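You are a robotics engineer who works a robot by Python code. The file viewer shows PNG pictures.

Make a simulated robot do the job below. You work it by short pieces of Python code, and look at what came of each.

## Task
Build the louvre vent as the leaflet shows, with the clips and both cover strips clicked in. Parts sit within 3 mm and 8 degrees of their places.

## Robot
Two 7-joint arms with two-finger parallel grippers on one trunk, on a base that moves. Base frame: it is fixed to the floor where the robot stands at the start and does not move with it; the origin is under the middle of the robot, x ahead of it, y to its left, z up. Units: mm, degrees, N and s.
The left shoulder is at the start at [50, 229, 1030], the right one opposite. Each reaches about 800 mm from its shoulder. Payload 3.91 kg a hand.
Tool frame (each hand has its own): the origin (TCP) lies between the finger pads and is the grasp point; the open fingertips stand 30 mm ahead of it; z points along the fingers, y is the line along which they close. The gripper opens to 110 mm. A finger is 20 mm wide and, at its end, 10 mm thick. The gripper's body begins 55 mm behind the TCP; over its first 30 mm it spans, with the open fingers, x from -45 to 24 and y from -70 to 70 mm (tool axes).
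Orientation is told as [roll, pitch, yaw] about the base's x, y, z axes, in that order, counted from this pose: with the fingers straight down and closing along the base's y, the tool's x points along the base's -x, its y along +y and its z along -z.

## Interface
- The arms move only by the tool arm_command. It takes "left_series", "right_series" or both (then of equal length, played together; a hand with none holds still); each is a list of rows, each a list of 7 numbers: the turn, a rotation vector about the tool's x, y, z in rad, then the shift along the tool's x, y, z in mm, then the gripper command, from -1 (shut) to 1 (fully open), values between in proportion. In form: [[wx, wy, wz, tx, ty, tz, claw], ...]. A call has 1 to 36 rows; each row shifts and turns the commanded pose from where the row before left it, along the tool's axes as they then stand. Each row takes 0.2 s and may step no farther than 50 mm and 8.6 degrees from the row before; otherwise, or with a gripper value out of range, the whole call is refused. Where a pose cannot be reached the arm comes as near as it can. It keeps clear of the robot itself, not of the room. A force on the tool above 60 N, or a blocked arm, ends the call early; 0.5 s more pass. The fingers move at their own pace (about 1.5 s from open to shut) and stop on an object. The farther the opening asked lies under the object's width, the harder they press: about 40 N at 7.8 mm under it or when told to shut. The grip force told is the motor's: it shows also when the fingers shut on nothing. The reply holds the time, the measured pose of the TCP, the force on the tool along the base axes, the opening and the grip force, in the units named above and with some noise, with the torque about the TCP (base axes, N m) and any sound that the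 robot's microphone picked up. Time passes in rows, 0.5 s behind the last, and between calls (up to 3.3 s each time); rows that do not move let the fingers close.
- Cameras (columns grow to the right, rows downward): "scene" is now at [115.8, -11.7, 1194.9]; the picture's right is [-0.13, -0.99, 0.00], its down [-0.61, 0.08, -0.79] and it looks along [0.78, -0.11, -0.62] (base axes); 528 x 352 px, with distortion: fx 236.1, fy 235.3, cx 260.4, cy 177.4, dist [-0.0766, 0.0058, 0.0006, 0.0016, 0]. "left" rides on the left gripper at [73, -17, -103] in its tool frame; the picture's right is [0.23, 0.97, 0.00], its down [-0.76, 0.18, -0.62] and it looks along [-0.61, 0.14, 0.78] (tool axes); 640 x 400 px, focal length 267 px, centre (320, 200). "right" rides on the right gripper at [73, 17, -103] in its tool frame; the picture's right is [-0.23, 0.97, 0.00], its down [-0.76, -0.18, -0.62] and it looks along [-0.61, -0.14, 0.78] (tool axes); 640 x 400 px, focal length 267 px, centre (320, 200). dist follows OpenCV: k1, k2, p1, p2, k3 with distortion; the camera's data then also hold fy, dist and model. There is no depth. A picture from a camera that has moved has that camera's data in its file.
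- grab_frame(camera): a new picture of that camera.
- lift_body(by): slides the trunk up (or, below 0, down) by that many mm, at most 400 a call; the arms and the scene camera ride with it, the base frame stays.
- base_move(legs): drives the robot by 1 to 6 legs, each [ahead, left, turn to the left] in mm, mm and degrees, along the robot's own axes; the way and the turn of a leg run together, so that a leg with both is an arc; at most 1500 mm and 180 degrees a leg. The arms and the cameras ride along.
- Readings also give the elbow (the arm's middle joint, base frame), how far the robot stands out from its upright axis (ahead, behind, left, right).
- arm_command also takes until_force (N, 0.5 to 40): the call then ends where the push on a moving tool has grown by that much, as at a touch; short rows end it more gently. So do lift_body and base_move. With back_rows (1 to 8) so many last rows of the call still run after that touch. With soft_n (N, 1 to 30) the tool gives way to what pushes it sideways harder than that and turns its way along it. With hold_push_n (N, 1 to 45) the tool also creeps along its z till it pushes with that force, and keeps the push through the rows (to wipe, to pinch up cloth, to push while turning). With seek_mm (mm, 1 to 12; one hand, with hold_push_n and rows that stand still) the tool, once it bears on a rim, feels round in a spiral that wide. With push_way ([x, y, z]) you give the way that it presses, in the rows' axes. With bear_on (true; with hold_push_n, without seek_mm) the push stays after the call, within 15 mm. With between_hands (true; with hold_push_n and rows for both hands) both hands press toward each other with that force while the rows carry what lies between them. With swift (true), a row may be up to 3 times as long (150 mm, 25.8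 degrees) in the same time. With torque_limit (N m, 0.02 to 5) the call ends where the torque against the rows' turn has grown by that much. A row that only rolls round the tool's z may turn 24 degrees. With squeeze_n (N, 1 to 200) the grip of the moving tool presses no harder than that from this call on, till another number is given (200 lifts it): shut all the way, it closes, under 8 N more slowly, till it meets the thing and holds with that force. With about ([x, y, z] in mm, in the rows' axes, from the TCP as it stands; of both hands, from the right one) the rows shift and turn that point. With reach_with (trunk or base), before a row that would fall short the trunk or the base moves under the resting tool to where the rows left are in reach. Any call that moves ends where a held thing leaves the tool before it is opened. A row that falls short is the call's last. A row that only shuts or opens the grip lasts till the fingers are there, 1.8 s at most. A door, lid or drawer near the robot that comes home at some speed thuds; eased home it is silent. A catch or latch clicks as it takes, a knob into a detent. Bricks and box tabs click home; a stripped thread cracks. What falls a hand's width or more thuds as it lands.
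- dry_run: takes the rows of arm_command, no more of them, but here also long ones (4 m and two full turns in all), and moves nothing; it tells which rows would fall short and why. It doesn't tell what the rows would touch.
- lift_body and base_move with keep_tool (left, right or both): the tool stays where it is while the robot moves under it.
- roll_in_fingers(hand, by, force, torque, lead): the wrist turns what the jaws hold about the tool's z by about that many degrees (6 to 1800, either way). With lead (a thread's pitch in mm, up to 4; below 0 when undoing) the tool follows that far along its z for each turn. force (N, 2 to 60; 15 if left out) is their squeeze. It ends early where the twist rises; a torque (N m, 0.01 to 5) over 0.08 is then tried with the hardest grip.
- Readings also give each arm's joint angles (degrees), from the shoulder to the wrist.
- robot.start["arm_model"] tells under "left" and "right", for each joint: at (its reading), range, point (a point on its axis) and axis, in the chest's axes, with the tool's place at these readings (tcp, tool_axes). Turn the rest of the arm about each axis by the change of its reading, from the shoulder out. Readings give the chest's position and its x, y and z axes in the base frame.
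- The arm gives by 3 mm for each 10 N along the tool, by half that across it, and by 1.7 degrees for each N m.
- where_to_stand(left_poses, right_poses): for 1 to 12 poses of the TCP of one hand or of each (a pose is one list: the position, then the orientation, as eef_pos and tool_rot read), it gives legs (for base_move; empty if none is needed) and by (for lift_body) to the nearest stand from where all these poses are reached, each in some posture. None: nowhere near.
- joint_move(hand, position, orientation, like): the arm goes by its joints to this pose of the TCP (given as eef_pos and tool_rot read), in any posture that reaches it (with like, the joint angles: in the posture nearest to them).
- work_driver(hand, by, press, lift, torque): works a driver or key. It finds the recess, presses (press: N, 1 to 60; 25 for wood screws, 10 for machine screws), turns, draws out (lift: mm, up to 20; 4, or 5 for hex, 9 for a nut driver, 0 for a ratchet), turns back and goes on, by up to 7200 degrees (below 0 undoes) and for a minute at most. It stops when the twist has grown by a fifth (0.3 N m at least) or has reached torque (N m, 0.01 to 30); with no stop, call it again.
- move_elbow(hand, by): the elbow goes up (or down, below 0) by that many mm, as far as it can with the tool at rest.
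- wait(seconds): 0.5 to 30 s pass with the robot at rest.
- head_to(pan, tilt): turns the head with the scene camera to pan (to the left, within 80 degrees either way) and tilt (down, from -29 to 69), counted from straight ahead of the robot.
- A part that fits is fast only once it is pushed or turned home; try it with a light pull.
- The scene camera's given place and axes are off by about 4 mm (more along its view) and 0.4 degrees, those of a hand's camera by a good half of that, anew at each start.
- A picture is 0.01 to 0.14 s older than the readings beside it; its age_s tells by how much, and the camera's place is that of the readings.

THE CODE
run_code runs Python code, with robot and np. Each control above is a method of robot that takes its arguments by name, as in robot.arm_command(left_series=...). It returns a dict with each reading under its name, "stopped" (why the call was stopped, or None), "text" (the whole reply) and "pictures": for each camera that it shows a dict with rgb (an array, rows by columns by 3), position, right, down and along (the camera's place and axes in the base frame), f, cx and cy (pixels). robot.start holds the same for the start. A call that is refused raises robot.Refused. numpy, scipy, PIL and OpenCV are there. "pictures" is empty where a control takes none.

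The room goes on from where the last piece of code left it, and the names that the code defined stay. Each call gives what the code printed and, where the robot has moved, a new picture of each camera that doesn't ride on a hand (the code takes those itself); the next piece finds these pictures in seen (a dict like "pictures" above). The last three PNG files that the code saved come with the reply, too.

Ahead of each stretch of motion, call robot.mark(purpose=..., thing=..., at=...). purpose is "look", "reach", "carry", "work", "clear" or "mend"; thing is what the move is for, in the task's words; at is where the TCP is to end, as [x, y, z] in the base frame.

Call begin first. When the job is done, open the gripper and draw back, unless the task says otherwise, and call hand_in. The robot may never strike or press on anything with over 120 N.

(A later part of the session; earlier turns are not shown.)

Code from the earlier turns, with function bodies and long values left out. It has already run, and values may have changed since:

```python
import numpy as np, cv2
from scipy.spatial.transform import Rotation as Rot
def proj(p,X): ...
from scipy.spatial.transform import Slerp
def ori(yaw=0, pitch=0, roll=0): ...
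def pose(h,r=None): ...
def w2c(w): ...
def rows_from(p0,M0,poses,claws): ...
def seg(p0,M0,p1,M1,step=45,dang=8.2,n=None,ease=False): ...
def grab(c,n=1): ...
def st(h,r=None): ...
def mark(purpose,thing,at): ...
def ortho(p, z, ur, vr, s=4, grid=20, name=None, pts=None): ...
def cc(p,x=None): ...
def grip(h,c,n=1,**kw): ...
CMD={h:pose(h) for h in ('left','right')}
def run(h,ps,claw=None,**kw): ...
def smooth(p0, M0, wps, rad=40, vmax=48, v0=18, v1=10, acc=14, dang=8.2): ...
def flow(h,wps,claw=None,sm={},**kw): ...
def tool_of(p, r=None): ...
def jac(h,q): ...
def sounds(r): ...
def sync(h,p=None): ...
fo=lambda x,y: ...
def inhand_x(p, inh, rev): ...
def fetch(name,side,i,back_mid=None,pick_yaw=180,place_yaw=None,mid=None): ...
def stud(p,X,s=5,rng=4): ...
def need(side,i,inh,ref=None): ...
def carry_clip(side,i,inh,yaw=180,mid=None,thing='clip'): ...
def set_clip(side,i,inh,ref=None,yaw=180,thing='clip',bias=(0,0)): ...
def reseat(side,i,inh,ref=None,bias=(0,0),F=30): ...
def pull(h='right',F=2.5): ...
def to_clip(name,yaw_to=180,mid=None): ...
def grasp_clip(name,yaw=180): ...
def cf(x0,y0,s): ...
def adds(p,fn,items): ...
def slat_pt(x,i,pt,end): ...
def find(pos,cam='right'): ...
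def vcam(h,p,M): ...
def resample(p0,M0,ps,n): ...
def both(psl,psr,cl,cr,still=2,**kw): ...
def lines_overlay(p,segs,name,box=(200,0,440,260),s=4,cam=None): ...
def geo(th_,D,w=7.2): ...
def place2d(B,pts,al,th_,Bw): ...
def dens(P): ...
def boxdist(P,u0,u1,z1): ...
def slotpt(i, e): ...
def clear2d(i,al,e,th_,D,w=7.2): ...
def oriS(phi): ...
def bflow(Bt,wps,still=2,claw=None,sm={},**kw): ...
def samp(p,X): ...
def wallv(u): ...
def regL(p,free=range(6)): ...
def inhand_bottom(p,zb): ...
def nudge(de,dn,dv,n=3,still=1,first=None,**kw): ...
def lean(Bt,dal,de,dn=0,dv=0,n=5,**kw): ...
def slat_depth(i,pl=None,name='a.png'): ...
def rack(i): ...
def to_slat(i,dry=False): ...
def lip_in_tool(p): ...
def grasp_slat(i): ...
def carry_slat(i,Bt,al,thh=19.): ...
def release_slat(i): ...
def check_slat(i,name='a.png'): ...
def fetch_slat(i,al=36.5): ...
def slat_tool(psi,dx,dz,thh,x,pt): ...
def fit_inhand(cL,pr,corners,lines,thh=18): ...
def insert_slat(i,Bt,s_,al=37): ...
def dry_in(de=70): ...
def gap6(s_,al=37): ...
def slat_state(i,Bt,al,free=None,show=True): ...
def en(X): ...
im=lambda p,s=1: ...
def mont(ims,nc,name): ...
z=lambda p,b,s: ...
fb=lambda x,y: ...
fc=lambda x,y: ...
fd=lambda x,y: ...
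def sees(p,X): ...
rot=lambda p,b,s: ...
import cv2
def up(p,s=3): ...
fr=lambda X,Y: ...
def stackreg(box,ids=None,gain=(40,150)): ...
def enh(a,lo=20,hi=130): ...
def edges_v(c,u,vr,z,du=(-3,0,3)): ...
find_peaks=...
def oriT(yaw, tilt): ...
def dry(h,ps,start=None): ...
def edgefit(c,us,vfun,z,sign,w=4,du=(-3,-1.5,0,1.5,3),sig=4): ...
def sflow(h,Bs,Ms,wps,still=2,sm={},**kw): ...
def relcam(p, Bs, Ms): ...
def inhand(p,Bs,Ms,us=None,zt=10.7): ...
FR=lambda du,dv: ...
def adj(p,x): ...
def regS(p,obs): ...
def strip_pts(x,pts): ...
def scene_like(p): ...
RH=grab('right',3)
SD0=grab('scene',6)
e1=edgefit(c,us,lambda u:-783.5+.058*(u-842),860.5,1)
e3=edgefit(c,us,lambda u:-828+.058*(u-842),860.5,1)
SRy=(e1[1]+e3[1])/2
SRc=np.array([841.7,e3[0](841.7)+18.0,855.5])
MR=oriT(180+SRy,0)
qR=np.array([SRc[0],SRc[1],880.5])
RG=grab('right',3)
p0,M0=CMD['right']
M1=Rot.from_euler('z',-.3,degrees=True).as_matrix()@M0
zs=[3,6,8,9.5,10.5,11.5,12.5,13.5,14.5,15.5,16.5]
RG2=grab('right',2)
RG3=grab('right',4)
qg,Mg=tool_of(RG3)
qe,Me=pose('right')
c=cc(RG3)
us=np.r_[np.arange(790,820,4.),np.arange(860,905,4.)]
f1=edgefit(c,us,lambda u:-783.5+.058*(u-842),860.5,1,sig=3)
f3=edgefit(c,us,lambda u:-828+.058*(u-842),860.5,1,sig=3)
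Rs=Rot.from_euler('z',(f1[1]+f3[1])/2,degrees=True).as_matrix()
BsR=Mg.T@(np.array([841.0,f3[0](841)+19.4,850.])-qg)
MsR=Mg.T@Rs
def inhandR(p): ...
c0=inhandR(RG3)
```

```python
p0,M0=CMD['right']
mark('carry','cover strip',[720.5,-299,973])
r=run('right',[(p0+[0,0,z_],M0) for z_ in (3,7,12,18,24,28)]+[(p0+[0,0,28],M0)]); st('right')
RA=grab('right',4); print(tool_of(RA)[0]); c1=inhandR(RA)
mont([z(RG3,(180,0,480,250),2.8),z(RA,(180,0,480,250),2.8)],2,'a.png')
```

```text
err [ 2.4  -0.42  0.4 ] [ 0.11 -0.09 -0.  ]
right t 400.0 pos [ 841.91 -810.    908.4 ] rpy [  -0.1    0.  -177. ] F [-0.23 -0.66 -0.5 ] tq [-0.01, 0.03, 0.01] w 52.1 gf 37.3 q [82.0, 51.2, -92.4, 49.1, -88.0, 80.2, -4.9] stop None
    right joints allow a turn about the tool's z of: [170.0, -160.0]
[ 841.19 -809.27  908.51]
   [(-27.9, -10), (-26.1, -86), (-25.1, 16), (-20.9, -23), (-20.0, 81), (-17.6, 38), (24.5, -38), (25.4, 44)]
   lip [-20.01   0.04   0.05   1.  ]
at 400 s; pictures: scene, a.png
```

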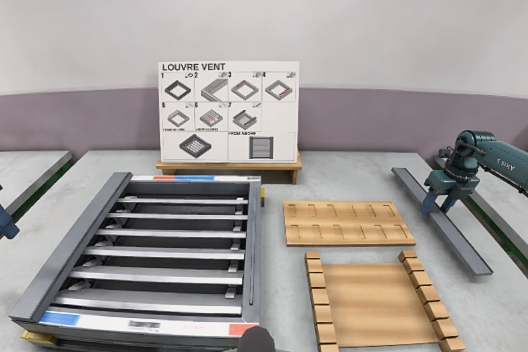

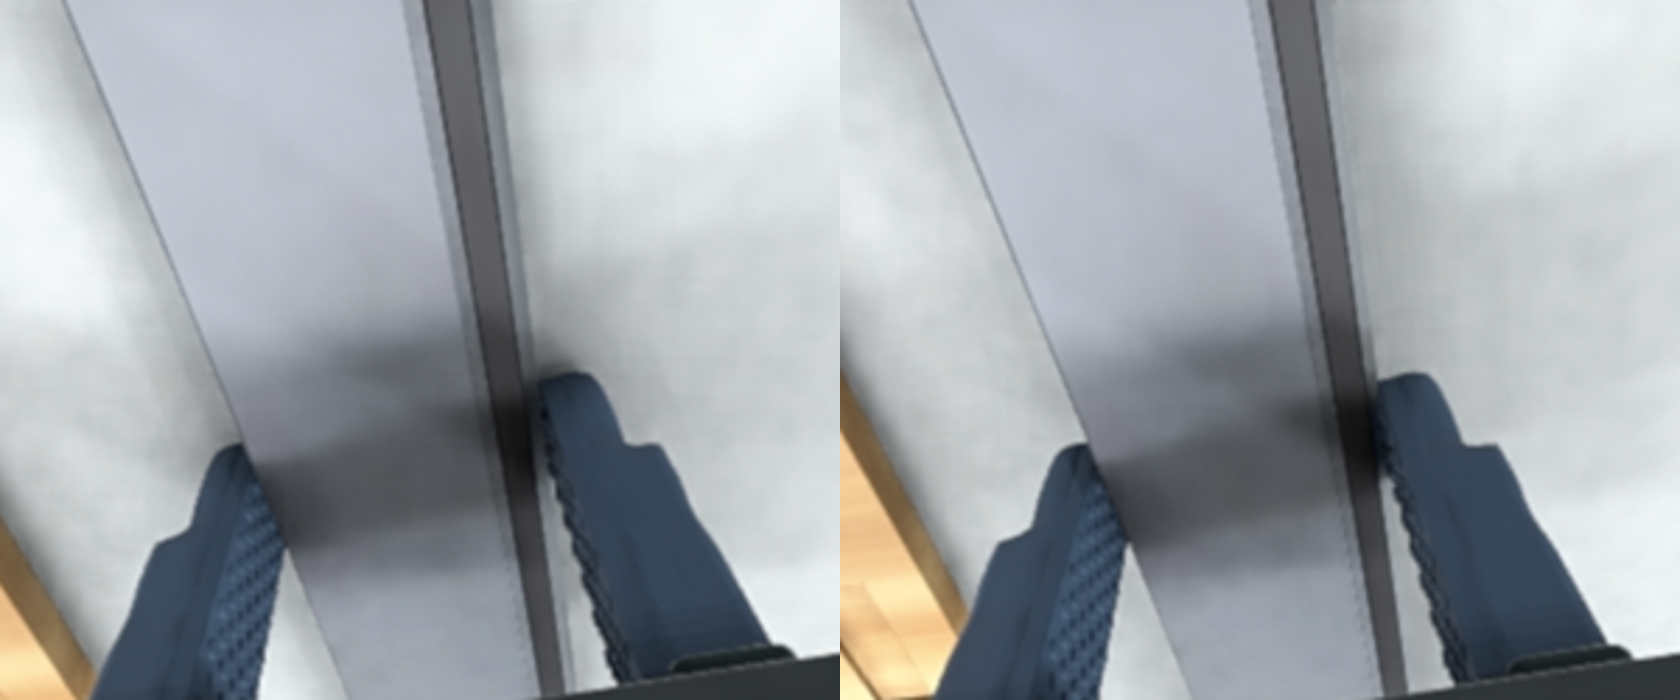

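```python
EsR=BsR+MsR@np.array([0,25.6,1.2]); MsR2=MsR@Rot.from_euler('x',5.5,degrees=True).as_matrix()
Cs=EsR+MsR2@np.array([0,-25.6,0])   # bottom centre as it hangs
p0,M0=CMD['right']; b0_=p0+M0@Cs
Rz=lambda a:Rot.from_euler('z',a,degrees=True).as_matrix()
def tflow(h,Cs,wps,still=2,sm={},**kw):
    p0,M0=CMD[h]
    ps=smooth(p0+M0@Cs,M0,wps,**sm); ps=[(b-M@Cs,M) for b,M in ps]; out=[];q,N=p0,M0
    for b,M in ps:
        out+=seg(q,N,b,M,step=49,dang=8.5); q,N=b,M
    out+=[out[-1]]*still
    if kw.pop('dry',False): return out,robot.dry_run(**{h+'_series':rows_from(p0,M0,out[:36],[-1]*len(out[:36]))})['text']
    return run(h,out,None,**kw)
wps=[(b0_+[-6,8,55],Rz(8)@MsR.T,30),((752,-570,1000),Rz(95)@MsR.T,90),((722,-320,990),Rz(176)@MsR2.T,22),((720,-297.7,957),Rz(179.85)@MsR2.T)]
sm=dict(vmax=34,v0=6,v1=5,acc=6,dang=7)
out,d=tflow('right',Cs,wps,sm=sm,dry=True); print(len(out),d)
for q,M in out[::2]:
    e=[q+M@(Cs+MsR2@np.array([s,0,0])) for s in (-200,200)]; print(np.round(q),np.round(e[0]),np.round(e[1]))
```

```text
33 every row is in reach
[ 839. -808.  917.] [ 639. -820.  884.] [1039. -793.  884.]
[ 834. -801.  950.] [ 636. -824.  917.] [1033. -774.  917.]
[ 823. -771.  972.] [ 634. -833.  940.] [1012. -704.  940.]
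[ 811. -735.  983.] [ 642. -841.  951.] [ 979. -626.  951.]
[ 799. -700.  994.] [ 659. -842.  961.] [ 936. -554.  961.]
[ 786. -664. 1004.] [ 684. -835.  972.] [ 886. -490.  972.]
[ 774. -628. 1015.] [ 716. -819.  982.] [ 830. -435.  982.]
[ 764. -591. 1022.] [ 752. -790.  990.] [ 773. -390.  990.]
[ 755. -552. 1027.] [ 790. -748.  994.] [ 716. -355.  996.]
[ 747. -511. 1029.] [ 827. -693.  994.] [ 663. -328.  999.]
[ 741. -469. 1028.] [ 862. -627.  993.] [ 617. -311.  999.]
[ 736. -428. 1027.] [ 891. -552.  991.] [ 579. -302.  998.]
[ 730. -387. 1025.] [ 911. -470.  990.] [ 549. -301.  995.]
[ 725. -345. 1023.] [ 921. -384.  990.] [ 529. -305.  992.]
[ 722. -311. 1007.] [ 921. -318.  974.] [ 521. -302.  974.]
[ 721. -299.  989.] [ 920. -298.  957.] [ 520. -297.  957.]
[ 721. -299.  989.] [ 920. -298.  957.] [ 520. -297.  957.]
at 400 s; pictures: scene
```

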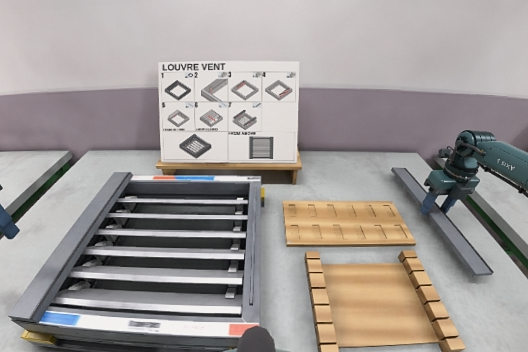

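```python
r=tflow('right',Cs,wps,sm=sm,still=3); st('right'); print(sounds(r))
RB=grab('right',4); SD1=grab('scene',6); q_,M_=tool_of(RB); print(q_+M_@EsR,pose('right')[0]+pose('right')[1]@EsR); inhandR(RB)
im(RB,1.6).save('a.png')
mont([z(SD1,(215,300,275,345),14),z(SD0,(215,300,275,345),14),z(SD1,(225,160,285,205),14),z(SD0,(225,160,285,205),14)],2,'b.png')
```

```text
err [3.72 2.17 0.89] [-0.12 -0.15 -0.21]
right t 406.9 pos [ 724.24 -296.88  990.3 ] rpy [ 5.5 -0.2 -0.5] F [-0.16 -0.16 -2.1 ] tq [-0.02, 0.01, 0.0] w 52.1 gf 36.6 q [88.8, 14.0, -88.5, 92.1, -90.1, 85.7, -101.2] stop None
    right joints allow a turn about the tool's z of: [270.0, -70.0]
[]
[ 722.4  -321.8   958.15] [ 723.65 -321.19  957.93]
   [(-28.4, 32), (-26.0, -98), (-25.1, 14), (-21.0, -17), (-20.0, 97), (-18.2, -24), (-17.4, 48), (24.2, -9), (25.2, 54)]
   lip [-20.06   0.06   0.03   1.  ]
at 407 s; pictures: scene, a.png, b.png
```

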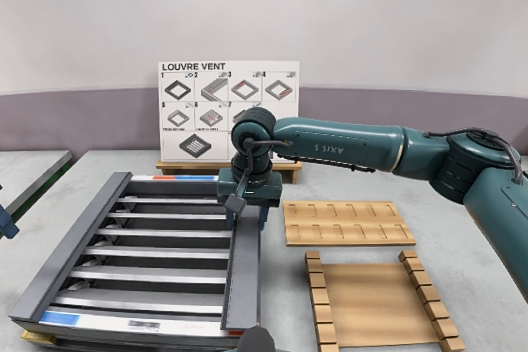

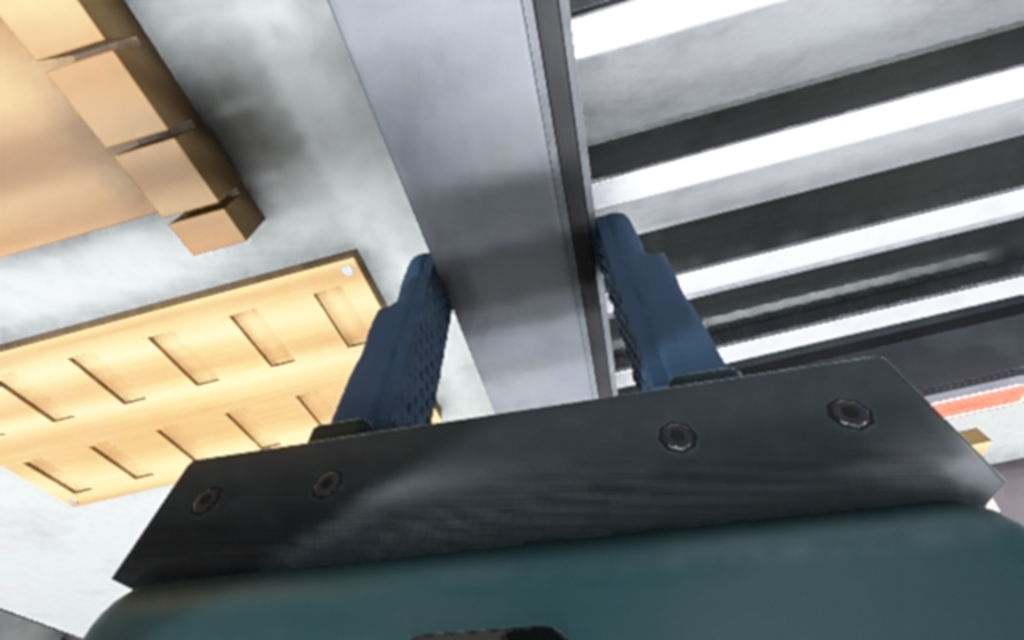

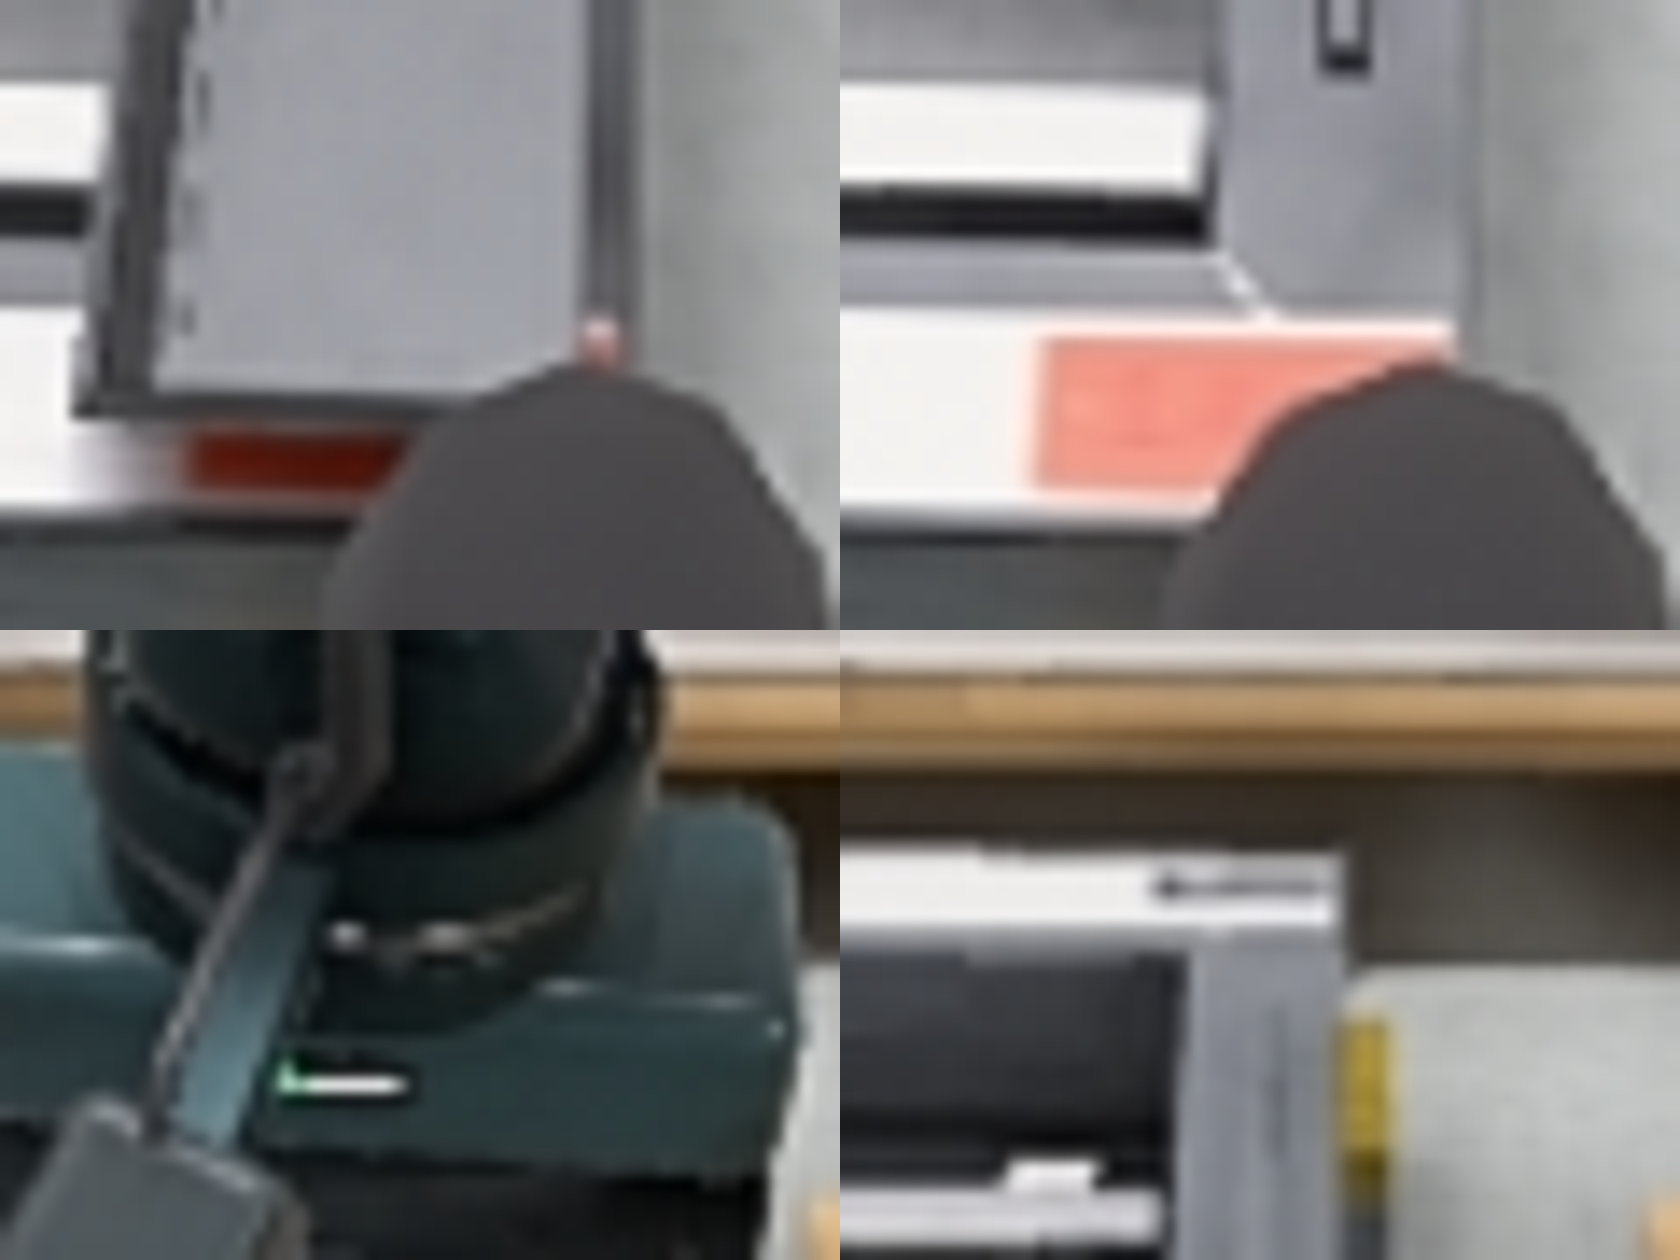

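```python
def edgefit_u(c,vs,u0,z,sign,w=5,sig=8):
    from scipy.ndimage import gaussian_filter1d as gf
    o=[]
    for v in vs:
        u=np.arange(-w,w,.1)+u0; g=np.mean([samp(c,np.stack([u,np.full_like(u,v+d),np.full_like(u,z)],1)) for d in (-1,0,1)],0)
        gr=sign*gf(g,sig,order=1); o.append(u[gr.argmax()])
    return np.array(o)
c0=SD0; print(c0['position'],SD1['position'])
# carry over the camera's angular offset found before, then fit on the frame's corners
fA=cf(225,160,14); obs=[(FR(200,-210),fA(1345-840,850-630))]
mont([z(SD0,(0,305,45,335),16),z(SD0,(105,160,150,190),16)],2,'a.png')
for nm,p in (('before',SD0),('now',SD1)):
    e=edgefit(p,np.arange(550,690,5.),lambda u:-326+0*u,941.5,-1,w=5,du=np.arange(-3,3.1,1),sig=7); print(nm,'rail edge',e[0](560),e[0](680),e[1:])
    print(' front',np.round(edgefit_u(p,np.arange(-260,-200,10.),519,941.5,1,w=8),1))
def shifted(ref,p,box=(slice(180,345),slice(20,200))):
    sh=cv2.phaseCorrelate(ref['rgb'][box].mean(2),p['rgb'][box].mean(2))[0]; print('  shift',np.round(sh,2))
    c=dict(ref); c['rgb']=p['rgb']; c['cx']=ref['cx']+sh[0]; c['cy']=ref['cy']+sh[1]; return c
d1=shifted(SD0,SD1)
e=edgefit(d1,np.arange(550,690,5.),lambda u:-326+0*u,941.5,-1,w=3,du=np.arange(-3,3.1,1),sig=5); print('rail',e[0](560),e[0](680),e[1:])
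e=edgefit(d1,np.arange(545,680,5.),lambda u:-321+0*u,967.5,1,w=4,du=np.arange(-3,3.1,1),sig=5); print('strip',e[0](560),e[0](680),e[1:])
print('front',np.round(edgefit_u(d1,np.arange(-260,-200,10.),519,941.5,1,w=8),1)); print('end',np.round(edgefit_u(d1,np.arange(-305,-278,4.),524,967.5,1,w=8),1))
cb=cc(RB); print('strip yaw by hand',np.degrees(np.arctan2(*(tool_of(RB)[1]@MsR)[1::-1,0])))
ortho(cb,936.2,(640,860),(-340,-100),s=4,name='b.png')
for u0 in (674.5,726.5,778.5):
    o=[]
    for v in np.arange(-255,-60,10.):
        uu=np.arange(-5,7,.1)+u0; g=np.mean([samp(cb,np.stack([uu,np.full_like(uu,v+d),np.full_like(uu,936.2)],1)) for d in (-3,0,3)],0)
        q=proj(cb,[u0,v,936.2])[0]
        if 0<q[0]<635 and q[1]>3 and np.gradient(g).min()<-2: o.append((v,uu[np.gradient(g).argmin()]))
    o=np.array(o); k=np.polyfit(o[:,0]+300,o[:,1],1); print(u0,len(o),k[1],-np.degrees(k[0]),(o[:,1]-np.polyval(k,o[:,0]+300)).std())
```

```text
[ 403.73 -323.31 1344.3 ] [ 403.83 -323.03 1343.6 ]
before rail edge -322.3246266064605 -322.1780757207367 (np.float64(0.06997285884491), np.float64(0.09638259055446356), np.float64(0.9285714285714286))
 front [525.6 525.7 525.8 525.8 525.8 525.8]
now rail edge -322.1091954022988 -322.03037766830874 (np.float64(0.03763269049181681), np.float64(0.06476287065830082), np.float64(1.0))
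 front [525.8 525.8 525.8 525.8 525.7 525.7]
  shift [-0.1  -0.15]
rail -328.12638888888887 -328.4597222222222 (np.float64(-0.15915453374464641), np.float64(0.08905445439371344), np.float64(0.7857142857142857))
strip -322.88115588115573 -315.4774928774927 (np.float64(3.5305135458244945), np.float64(1.6831592297937306), np.float64(1.0))
front [525.8 525.8 525.8 525.8 525.7 525.7]
end [530.7 530.5 530.6 530.7 530.7 530.7 530.7]
strip yaw by hand 179.70240999326876
674.5 6 672.7299999999993 -0.5074769042589636 0.11380852759076474
726.5 16 726.2547794117646 0.13060067388999294 0.7351751742031871
778.5 15 781.3212500000005 -0.1575633936607758 0.24114311103573347
at 407 s; pictures: a.png, b.png
```

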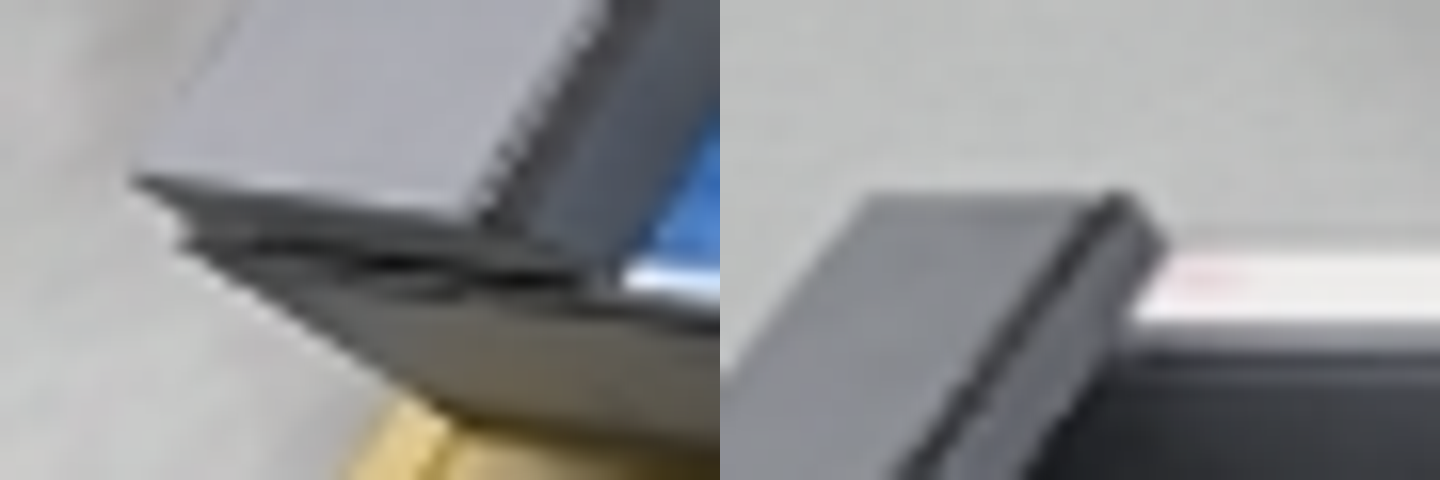

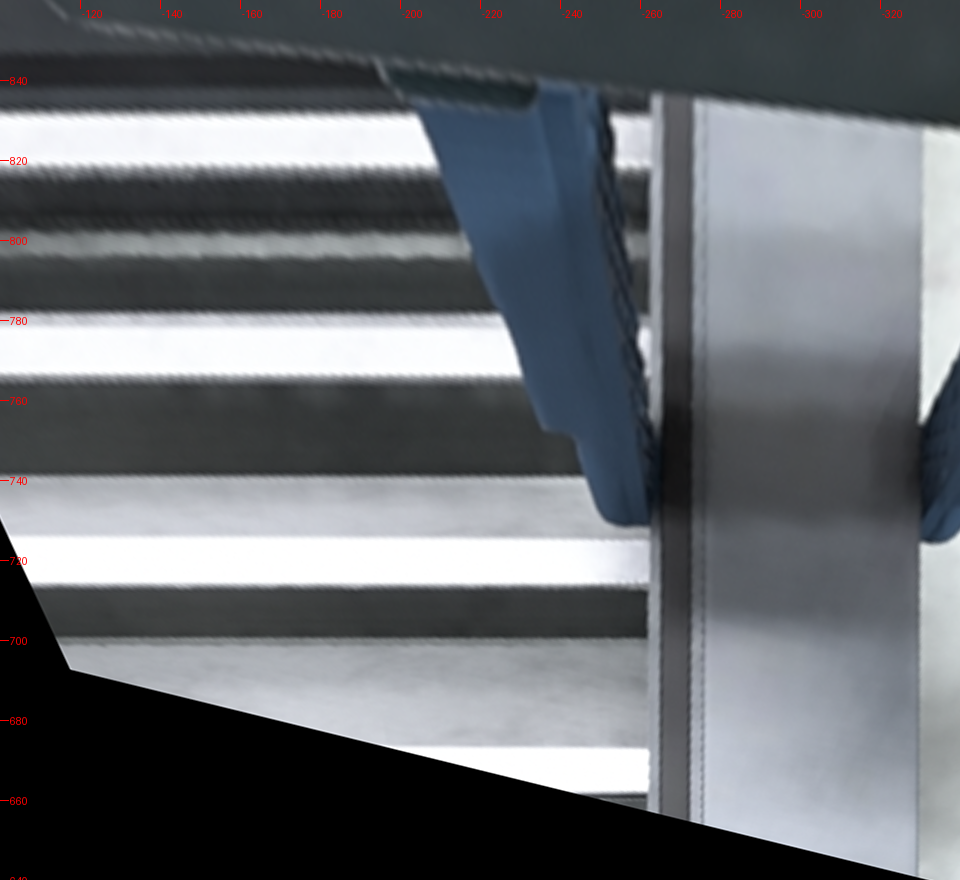

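```python
def rstate(p,zt,v0=-318.5):
    d=shifted(SD0,p)
    er=edgefit(SD0,np.arange(550,690,5.),lambda u:-323+0*u,941.5,-1,w=3,du=np.arange(-3,3.1,1),sig=6)
    v=np.arange(-328,-310,.5); print(np.round(np.mean([samp(d,np.stack([np.full_like(v,u),v,np.full_like(v,zt)],1)) for u in np.arange(560,620,2.)],0)).astype(int).tolist())
    e=edgefit(d,np.arange(545,675,5.),lambda u:v0+0*u,zt,1,w=3,du=np.arange(-3,3.1,1),sig=6); print('strip',np.round([e[0](560),e[0](670),e[1],e[2],e[3]],2),'rail',np.round([er[0](560),er[0](670)],2))
    e2=edgefit(d,np.arange(545,630,5.),lambda u:v0+45+0*u,zt,-1,w=3,du=np.arange(-3,3.1,1),sig=6); print('lip',np.round([e2[0](560),e2[0](630),e2[1],e2[2],e2[3]],2))
    print('end',np.round(edgefit_u(d,np.arange(-305,-278,4.),527,zt,1,w=8),1))
    return d
d1=rstate(SD1,967.5,-317)
v=np.arange(-328,-285,.5); print(np.round(np.mean([samp(SD0,np.stack([np.full_like(v,u),v,np.full_like(v,941.5)],1)) for u in np.arange(585,640,2.)],0)).astype(int).tolist())
mont([ortho(SD0,941.5,(510,730),(-340,-250),s=4.5,grid=10),ortho(d1,967.5,(510,730),(-340,-250),s=4.5,grid=10)],2,'a.png')
```

```text
shift [-0.1  -0.15]
[119, 119, 119, 119, 119, 119, 119, 119, 121, 121, 119, 114, 108, 102, 97, 94, 93, 93, 94, 96, 97, 97, 99, 107, 119, 131, 142, 149, 152, 154, 155, 154, 153, 153, 153, 153]
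strip [-315.81 -316.04   -0.12    0.14    1.  ] rail [-322.38 -321.72]
lip [-271.34 -272.04   -0.58    0.17    1.  ]
end [530.9 530.7 530.7 530.8 530.8 530.9 530.9]
[144, 144, 144, 143, 143, 143, 143, 142, 142, 142, 141, 139, 136, 134, 134, 134, 136, 139, 143, 146, 148, 150, 151, 150, 149, 149, 149, 149, 148, 148, 147, 146, 145, 146, 146, 143, 137, 128, 119, 114, 116, 124, 135, 146, 154, 158, 156, 148, 138, 127, 122, 123, 129, 137, 143, 145, 145, 145, 145, 146, 147, 147, 148, 148, 149, 149, 150, 151, 153, 154, 154, 152, 145, 131, 113, 93, 74, 61, 59, 67, 80, 93, 104, 110, 111, 110]
at 407 s; pictures: a.png
```

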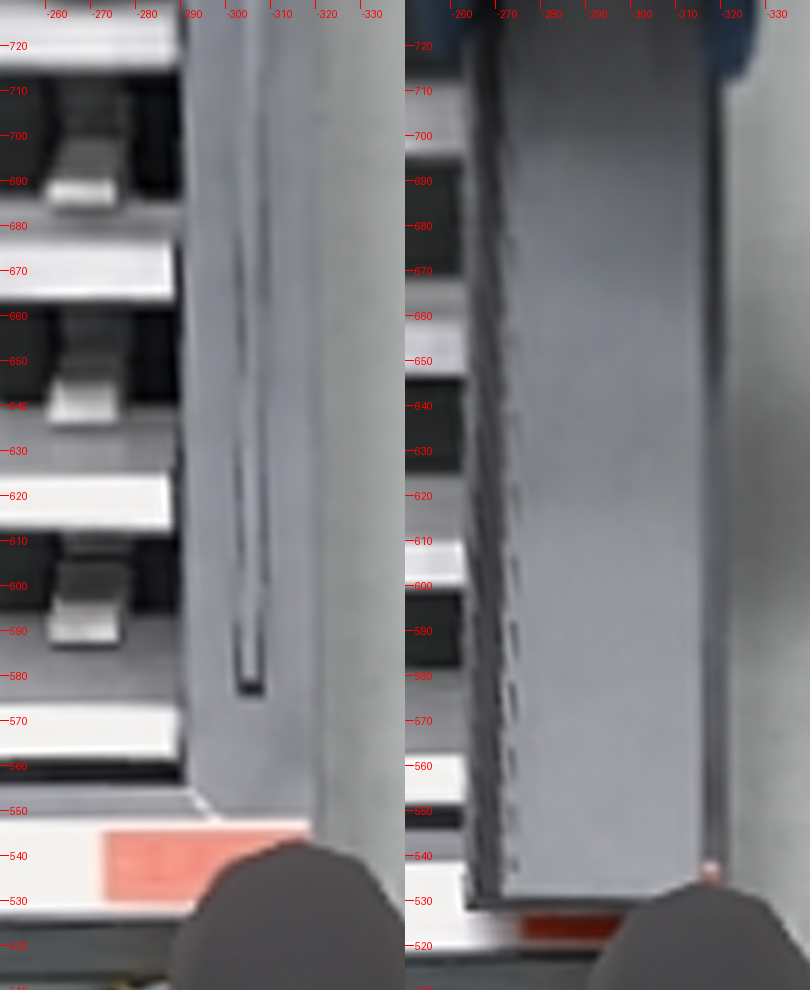

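```python
p0,M0=CMD['right']; M1=Rz(.2)@M0
mark('carry','cover strip',p0+[-4,-1.7,-16])
dl=np.array([-3.8,-1.6,-7.0])
ps=[(p0+dl*[a,a,b],M1) for a,b in ((.5,.25),(.9,.65),(1,1))]
r=run('right',ps+[ps[-1]]); st('right')
RC=grab('right',3); SD2=grab('scene',6); q_,M_=tool_of(RC); print(q_+M_@EsR,pose('right')[0]+pose('right')[1]@EsR)
zt=((q_+M_@EsR)[2]+(pose('right')[0]+pose('right')[1]@EsR)[2])/2+9.5
d2=rstate(SD2,zt,-318)
mont([ortho(SD0,941.5,(510,730),(-340,-250),s=4.5,grid=10),ortho(d2,zt,(510,730),(-340,-250),s=4.5,grid=10)],2,'a.png')
```

```text
err [ 2.83 -1.36 -1.51] [-0.02 -0.05 -0.01]
right t 407.9 pos [ 719.56 -302.02  980.9 ] rpy [ 5.6 -0.1 -0.1] F [-0.43  0.58 -2.3 ] tq [0.05, 0.02, 0.0] w 52.1 gf 36.9 q [88.1, 14.8, -89.1, 93.8, -90.9, 85.1, -100.8] stop None
    right joints allow a turn about the tool's z of: [270.0, -70.0]
[ 717.85 -325.54  949.02] [ 719.08 -326.27  948.49]
  shift [-0.11 -0.14]
[119, 119, 119, 119, 119, 119, 119, 119, 119, 119, 118, 114, 110, 109, 114, 121, 130, 139, 147, 152, 156, 156, 154, 153, 152, 152, 152, 152, 153, 153, 153, 153, 153, 153, 153, 153]
strip [-319.83 -319.76    0.03    0.07    0.81] rail [-322.38 -321.72]
lip [-275.34 -275.03    0.25    0.1     1.  ]
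end [533.8 532.  526.2 525.8 525.8 525.8 525.8]
at 408 s; pictures: scene, a.png
```

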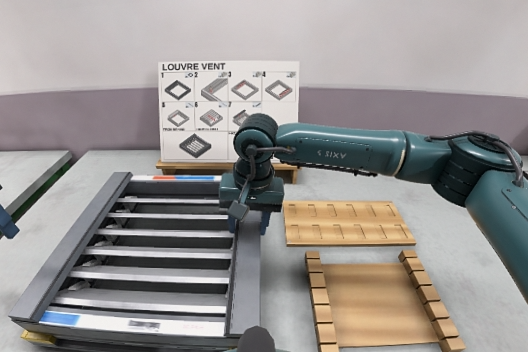

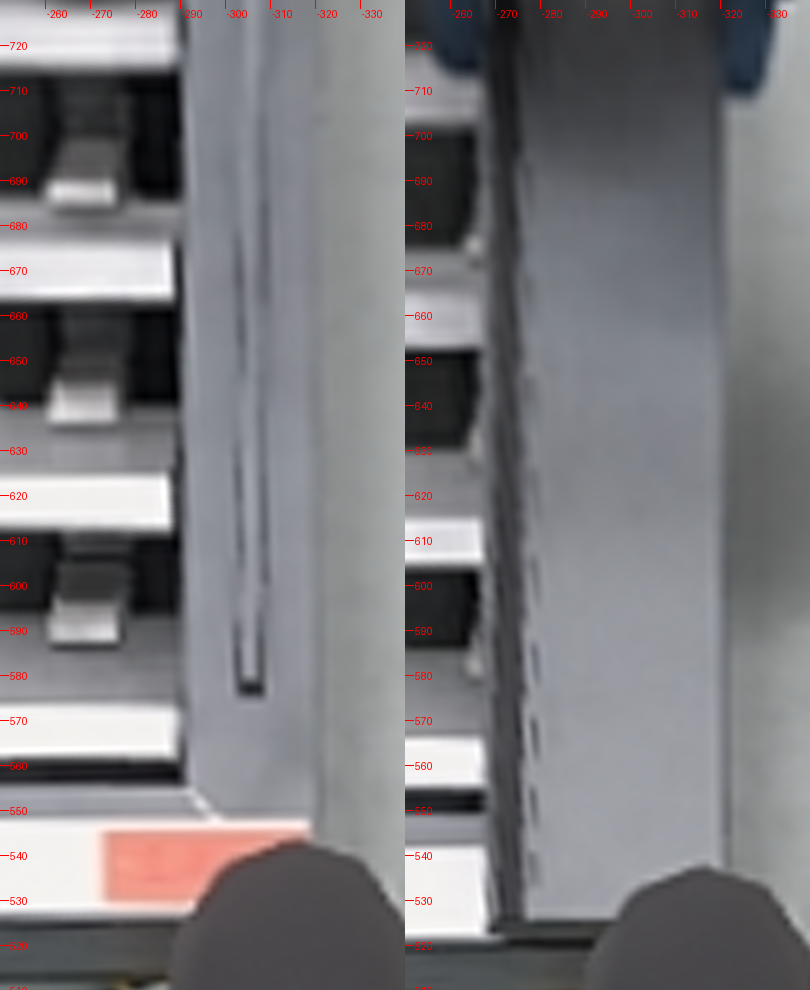

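```python
p0,M0=CMD['right']
ps=[(p0+[0,.9*min(1,k/2),-1.3*k],M0) for k in range(1,11)]
r=run('right',ps,until_force=4); st('right'); print(sounds(r))
RD=grab('right',3); SD3=grab('scene',6); q_,M_=tool_of(RD); print(q_+M_@EsR,pose('right')[0]+pose('right')[1]@EsR); inhandR(RD)
zt=((q_+M_@EsR)[2]+(pose('right')[0]+pose('right')[1]@EsR)[2])/2+9.5
d3=rstate(SD3,zt,-318.5)
mont([ortho(SD0,941.5,(510,730),(-340,-250),s=4.5,grid=10),ortho(d3,zt,(510,730),(-340,-250),s=4.5,grid=10)],2,'a.png')
```

```text
right t 409.9 pos [ 720.39 -299.98  977.3 ] rpy [ 5.5 -0.2 -0.1] F [0.36 0.4  1.6 ] tq [-0.08, -0.04, -0.01] w 51.6 gf 36.0 q [87.7, 14.6, -89.4, 93.5, -91.3, 84.7, -100.8] stop stopped in row 7 (right hand): the force on the tool changed by as much as was asked; the commanded pose now lies on the row's line, as far along as the tool got
    right joints allow a turn about the tool's z of: [270.0, -70.0]
    stopped in row 7 (right hand): the force on the tool changed by as much as was asked; the commanded pose now lies on the row's line, as far along as the tool got
[]
[ 718.38 -324.38  944.84] [ 719.96 -324.29  944.93]
   [(-28.5, 18), (-27.7, -20), (-26.2, -93), (-25.3, 13), (-21.2, -17), (-20.2, 100), (-18.5, -28), (-17.6, 49), (23.8, -13), (24.8, 42)]
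   lip [-20.26   0.06   0.03   1.  ]
  shift [-0.05 -0.2 ]
[121, 121, 121, 121, 121, 121, 121, 121, 122, 122, 121, 118, 114, 111, 109, 107, 109, 115, 124, 134, 143, 149, 151, 153, 154, 153, 153, 152, 153, 154, 154, 155, 155, 155, 155, 155]
strip [-318.92 -318.18    0.39    0.14    0.77] rail [-322.38 -321.72]
lip [-274.95 -275.01   -0.05    0.19    1.  ]
end [534.  533.3 527.5 525.3 525.2 525.2 525.3]
at 410 s; pictures: scene, a.png
```

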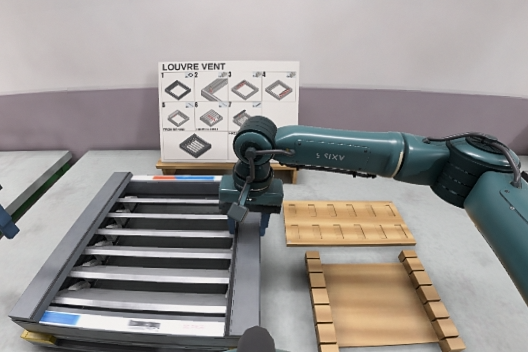

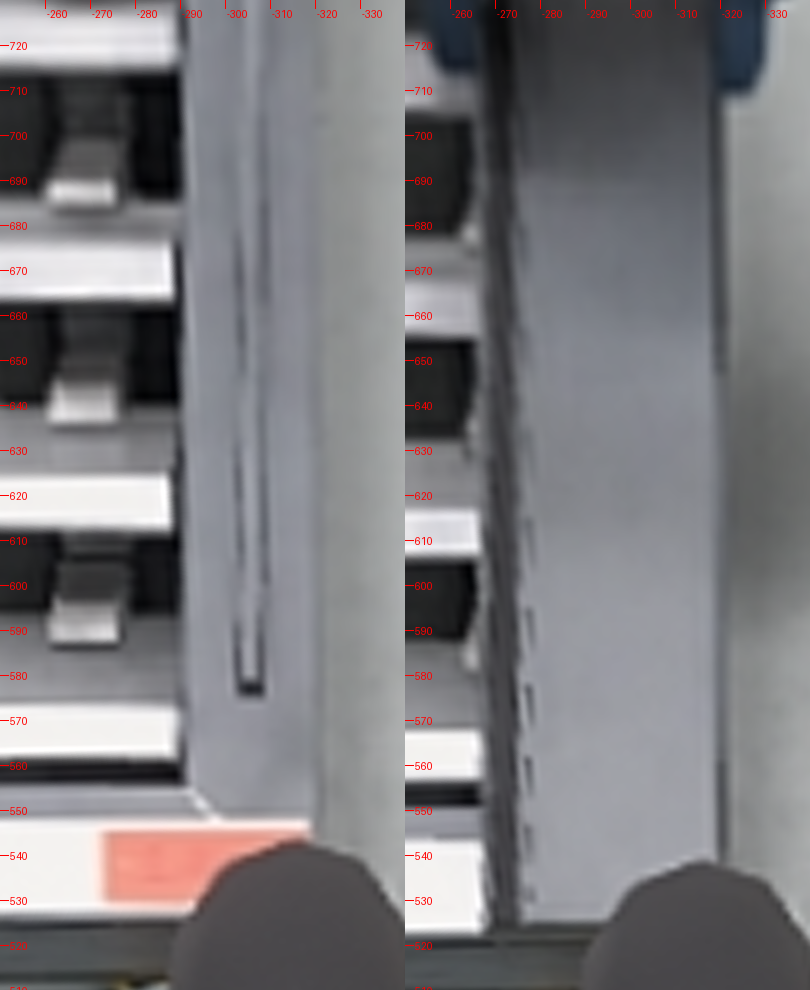

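```python
p0,M0=CMD['right']
mark('work','cover strip',p0+[0,0,-3])
pw=[float(x) for x in M0.T@np.array([0,0,-1.])]
r=run('right',[(p0,M0)]*5,hold_push_n=25,push_way=pw); st('right'); print(sounds(r))
RE=grab('right',3); SD4=grab('scene',6); q_,M_=tool_of(RE); print(q_+M_@EsR,pose('right')[0]+pose('right')[1]@EsR); inhandR(RE)
d4=rstate(SD4,952.3,-318.5)
mont([ortho(SD0,941.5,(510,730),(-340,-250),s=4.5,grid=10),ortho(d4,952.3,(510,730),(-340,-250),s=4.5,grid=10),z(RE,(180,0,480,250),2.8)],3,'a.png')
```

```text
right t 411.0 pos [ 719.7 -299.2  976.2] rpy [ 6.1 -0.6 -0.1] F [ 0.12 -3.86 22.1 ] tq [0.06, 0.03, 0.02] w 51.6 gf 36.1 q [87.3, 14.9, -89.4, 93.8, -91.9, 84.0, -100.9] stop None
    right joints allow a turn about the tool's z of: [270.0, -70.0]
[]
[ 717.66 -323.56  943.02] [ 719.51 -323.18  943.58]
   [(-28.3, 16), (-26.5, -95), (-25.5, 12), (-21.4, -17), (-20.5, 98), (-18.7, -28), (-17.9, 48), (24.0, -12), (25.0, 41)]
   lip [-20.53   0.04   0.03   1.  ]
  shift [ 0.1  -0.28]
[123, 123, 122, 122, 122, 122, 122, 122, 123, 125, 125, 122, 118, 113, 106, 98, 92, 91, 98, 109, 123, 135, 145, 151, 156, 157, 156, 155, 155, 154, 154, 154, 154, 155, 155, 155]
strip [-318.18 -317.51    0.35    0.13    1.  ] rail [-322.38 -321.72]
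lip [-273.96 -274.24   -0.23    0.21    0.94]
end [534.3 533.7 529.7 526.4 526.3 526.3 526.3]
at 411 s; pictures: scene
```

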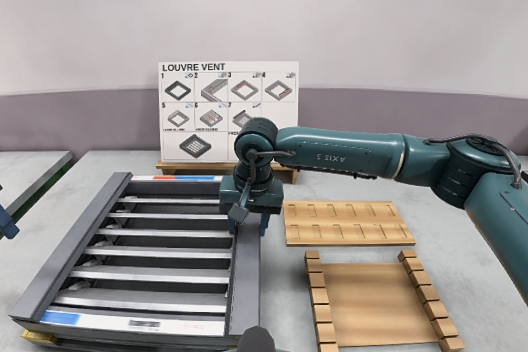

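```python
p0,M0=CMD['right']; P_=np.array([p0[0],-295.,942.]); ps=[]
for a in (.7,1.4,2.1,2.1,2.1,2.1):
    Rr=Rot.from_euler('x',a,degrees=True).as_matrix(); ps.append((P_+Rr@(p0-P_)+[0,-.8*a/2.1,0],Rr@M0))
pw=[float(x) for x in M0.T@np.array([0,0,-1.])]
r=run('right',ps,hold_push_n=28,push_way=pw); st('right'); print(sounds(r))
RE=grab('right',3); SD4=grab('scene',6); q_,M_=tool_of(RE); print(q_+M_@EsR,pose('right')[0]+pose('right')[1]@EsR); inhandR(RE)
d4=rstate(SD4,952.3,-318.5)
mont([ortho(d4,952.3,(510,730),(-340,-250),s=3.2,grid=10),z(RE,(180,0,480,250),2.8)],2,'b.png')
```

```text
right t 412.4 pos [ 718.79 -302.38  976.2 ] rpy [ 7.6 -0.7 -0. ] F [ 0.6  -1.59 26.  ] tq [-0.25, 0.08, 0.01] w 51.6 gf 35.8 q [86.8, 16.0, -89.0, 94.7, -92.1, 82.8, -101.1] stop None
    right joints allow a turn about the tool's z of: [270.0, -70.0]
[]
[ 718.68 -323.67  942.99] [ 718.71 -325.49  942.96]
   [(-28.1, 15), (-26.6, -97), (-25.7, 11), (-21.6, -17), (-20.7, 98), (-18.9, -31), (-18.1, 47), (24.2, -15), (25.1, 35)]
   lip [-20.68   0.02   0.04   1.  ]
  shift [ 0.14 -0.38]
[122, 122, 122, 122, 122, 122, 122, 122, 123, 125, 125, 122, 117, 111, 105, 99, 95, 97, 107, 119, 133, 144, 151, 154, 157, 158, 156, 155, 155, 155, 155, 155, 155, 155, 155, 155]
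strip [-318.53 -317.6     0.48    0.12    0.81] rail [-322.38 -321.72]
lip [-274.35 -274.44   -0.08    0.22    1.  ]
end [534.2 533.6 529.5 526.3 526.2 526.2 526.2]
at 412 s; pictures: scene, b.png
```

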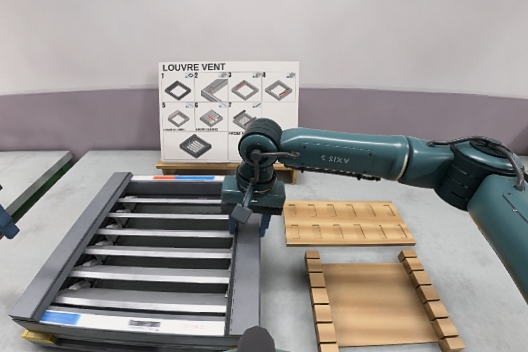

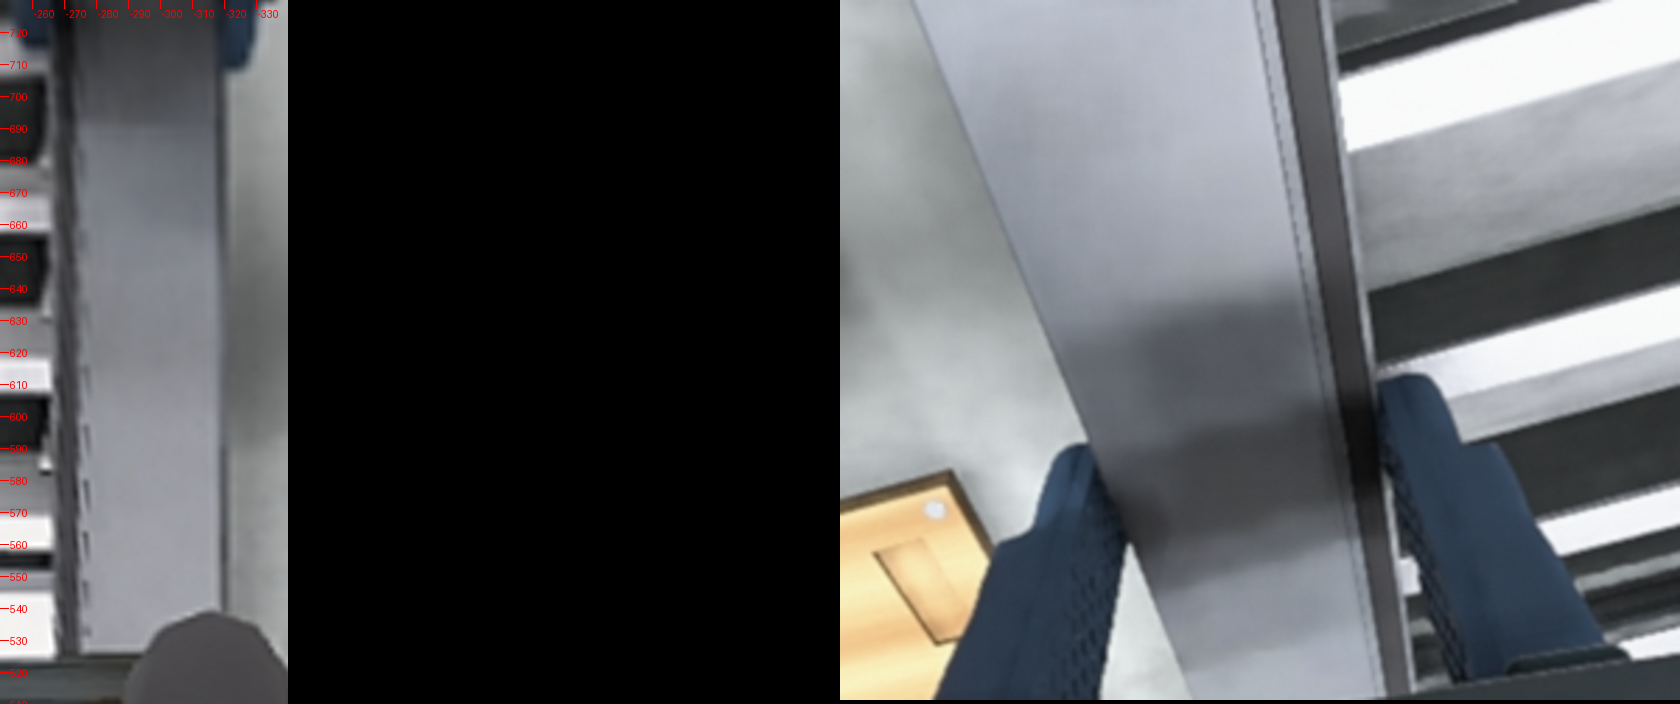

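```python
p0,M0=CMD['right']; off=np.array([0,0,13.])
Mv=ori(360); tgt=np.array([720,-310.5,992.])
mark('reach','cover strip',tgt)
sl=Slerp([0,1],Rot.from_matrix([M0,Mv]))
ps=[(p0+[0,0,5],M0),(p0+[0,0,9.5],M0),(p0+[0,0,10.5],M0),(p0+[0,0,11],M0),(p0+[0,0,17],M0),(p0+[0,0,25],sl(.3).as_matrix()),(p0+[0,-1,31],sl(.7).as_matrix())]
cl=[-1,-1]+[w2c(60)]*5
q=ps[-1][0]
for t in (.3,.6,.85,1,1): ps.append((q+(tgt+off-q)*t,Mv)); cl.append(-1)
r=run('right',ps,cl); st('right'); print(sounds(r))
RF=grab('right',3); sync('right',RF); SD5=grab('scene',6); print(tool_of(RF)[0])
d5=rstate(SD5,952.3,-318.5)
mont([ortho(d5,952.3,(510,730),(-340,-250),s=3.2,grid=10),z(RF,(180,0,480,250),2.8),ortho(cc(RF),952.3,(640,800),(-345,-255),s=4.4,grid=10)],3,'a.png')
```

```text
err [  1.13   0.93 -15.3 ] [ 0.1  0.4 -0. ]
right t 414.9 pos [ 721.13 -309.57  989.7 ] rpy [ 0.1  0.4 -0. ] F [ 0.32  0.31 -0.4 ] tq [0.04, 0.01, 0.02] w 0.0 gf 30.5 q [90.3, 13.0, -90.0, 91.8, -89.3, 90.0, -100.9] stop None
    right joints allow a turn about the tool's z of: [270.0, -70.0]
[]
[ 719.62 -308.85  990.44]
  shift [-0.05 -0.17]
[124, 124, 124, 124, 123, 123, 123, 124, 125, 125, 124, 120, 116, 112, 109, 107, 108, 115, 124, 134, 144, 150, 153, 155, 156, 155, 154, 154, 154, 155, 155, 156, 156, 156, 156, 156]
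strip [-318.94 -318.22    0.38    0.16    0.85] rail [-322.38 -321.72]
lip [-274.68 -274.84   -0.13    0.23    1.  ]
end [534.3 533.6 528.4 526.  525.8 525.8 525.8]
at 415 s; pictures: scene
```

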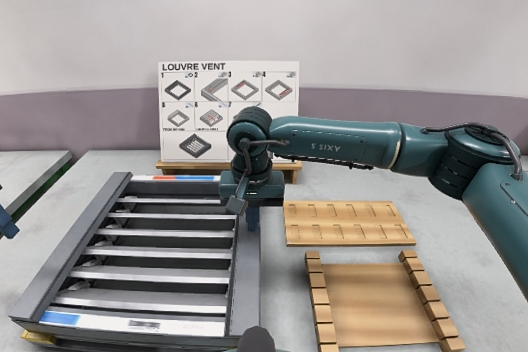

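```python
p0,M0=CMD['right']
mark('work','cover strip',[720.5,-310,982])
r=run('right',[(p0+[0,-.5,0],M0)]*9,-1,hold_push_n=30); st('right'); print(sounds(r))
RF2=grab('right',3); SD6=grab('scene',6); print(tool_of(RF2)[0])
d6=rstate(SD6,952.3,-318.5)
mont([z(RF,(180,0,480,250),2.6),z(RF2,(180,0,480,250),2.6)],2,'a.png')
```

```text
right t 416.9 pos [ 719.93 -311.16  985.7 ] rpy [ 0.3 -0.6 -0.1] F [-1.89 -4.74 29.7 ] tq [-0.17, -0.22, 0.01] w 0.0 gf 30.4 q [89.9, 13.1, -90.4, 92.2, -90.6, 89.4, -100.4] stop None
    right joints allow a turn about the tool's z of: [270.0, -70.0]
[]
[ 717.67 -308.89  986.88]
  shift [ 0.17 -0.45]
[123, 122, 122, 122, 122, 122, 122, 122, 123, 124, 125, 122, 117, 112, 105, 98, 93, 93, 102, 114, 129, 141, 150, 154, 157, 158, 157, 155, 154, 154, 155, 155, 155, 155, 155, 155]
strip [-318.37 -317.51    0.45    0.09    0.77] rail [-322.38 -321.72]
lip [-274.29 -274.42   -0.11    0.22    1.  ]
end [534.2 533.6 529.8 526.6 526.5 526.5 526.5]
at 417 s; pictures: scene, a.png
```

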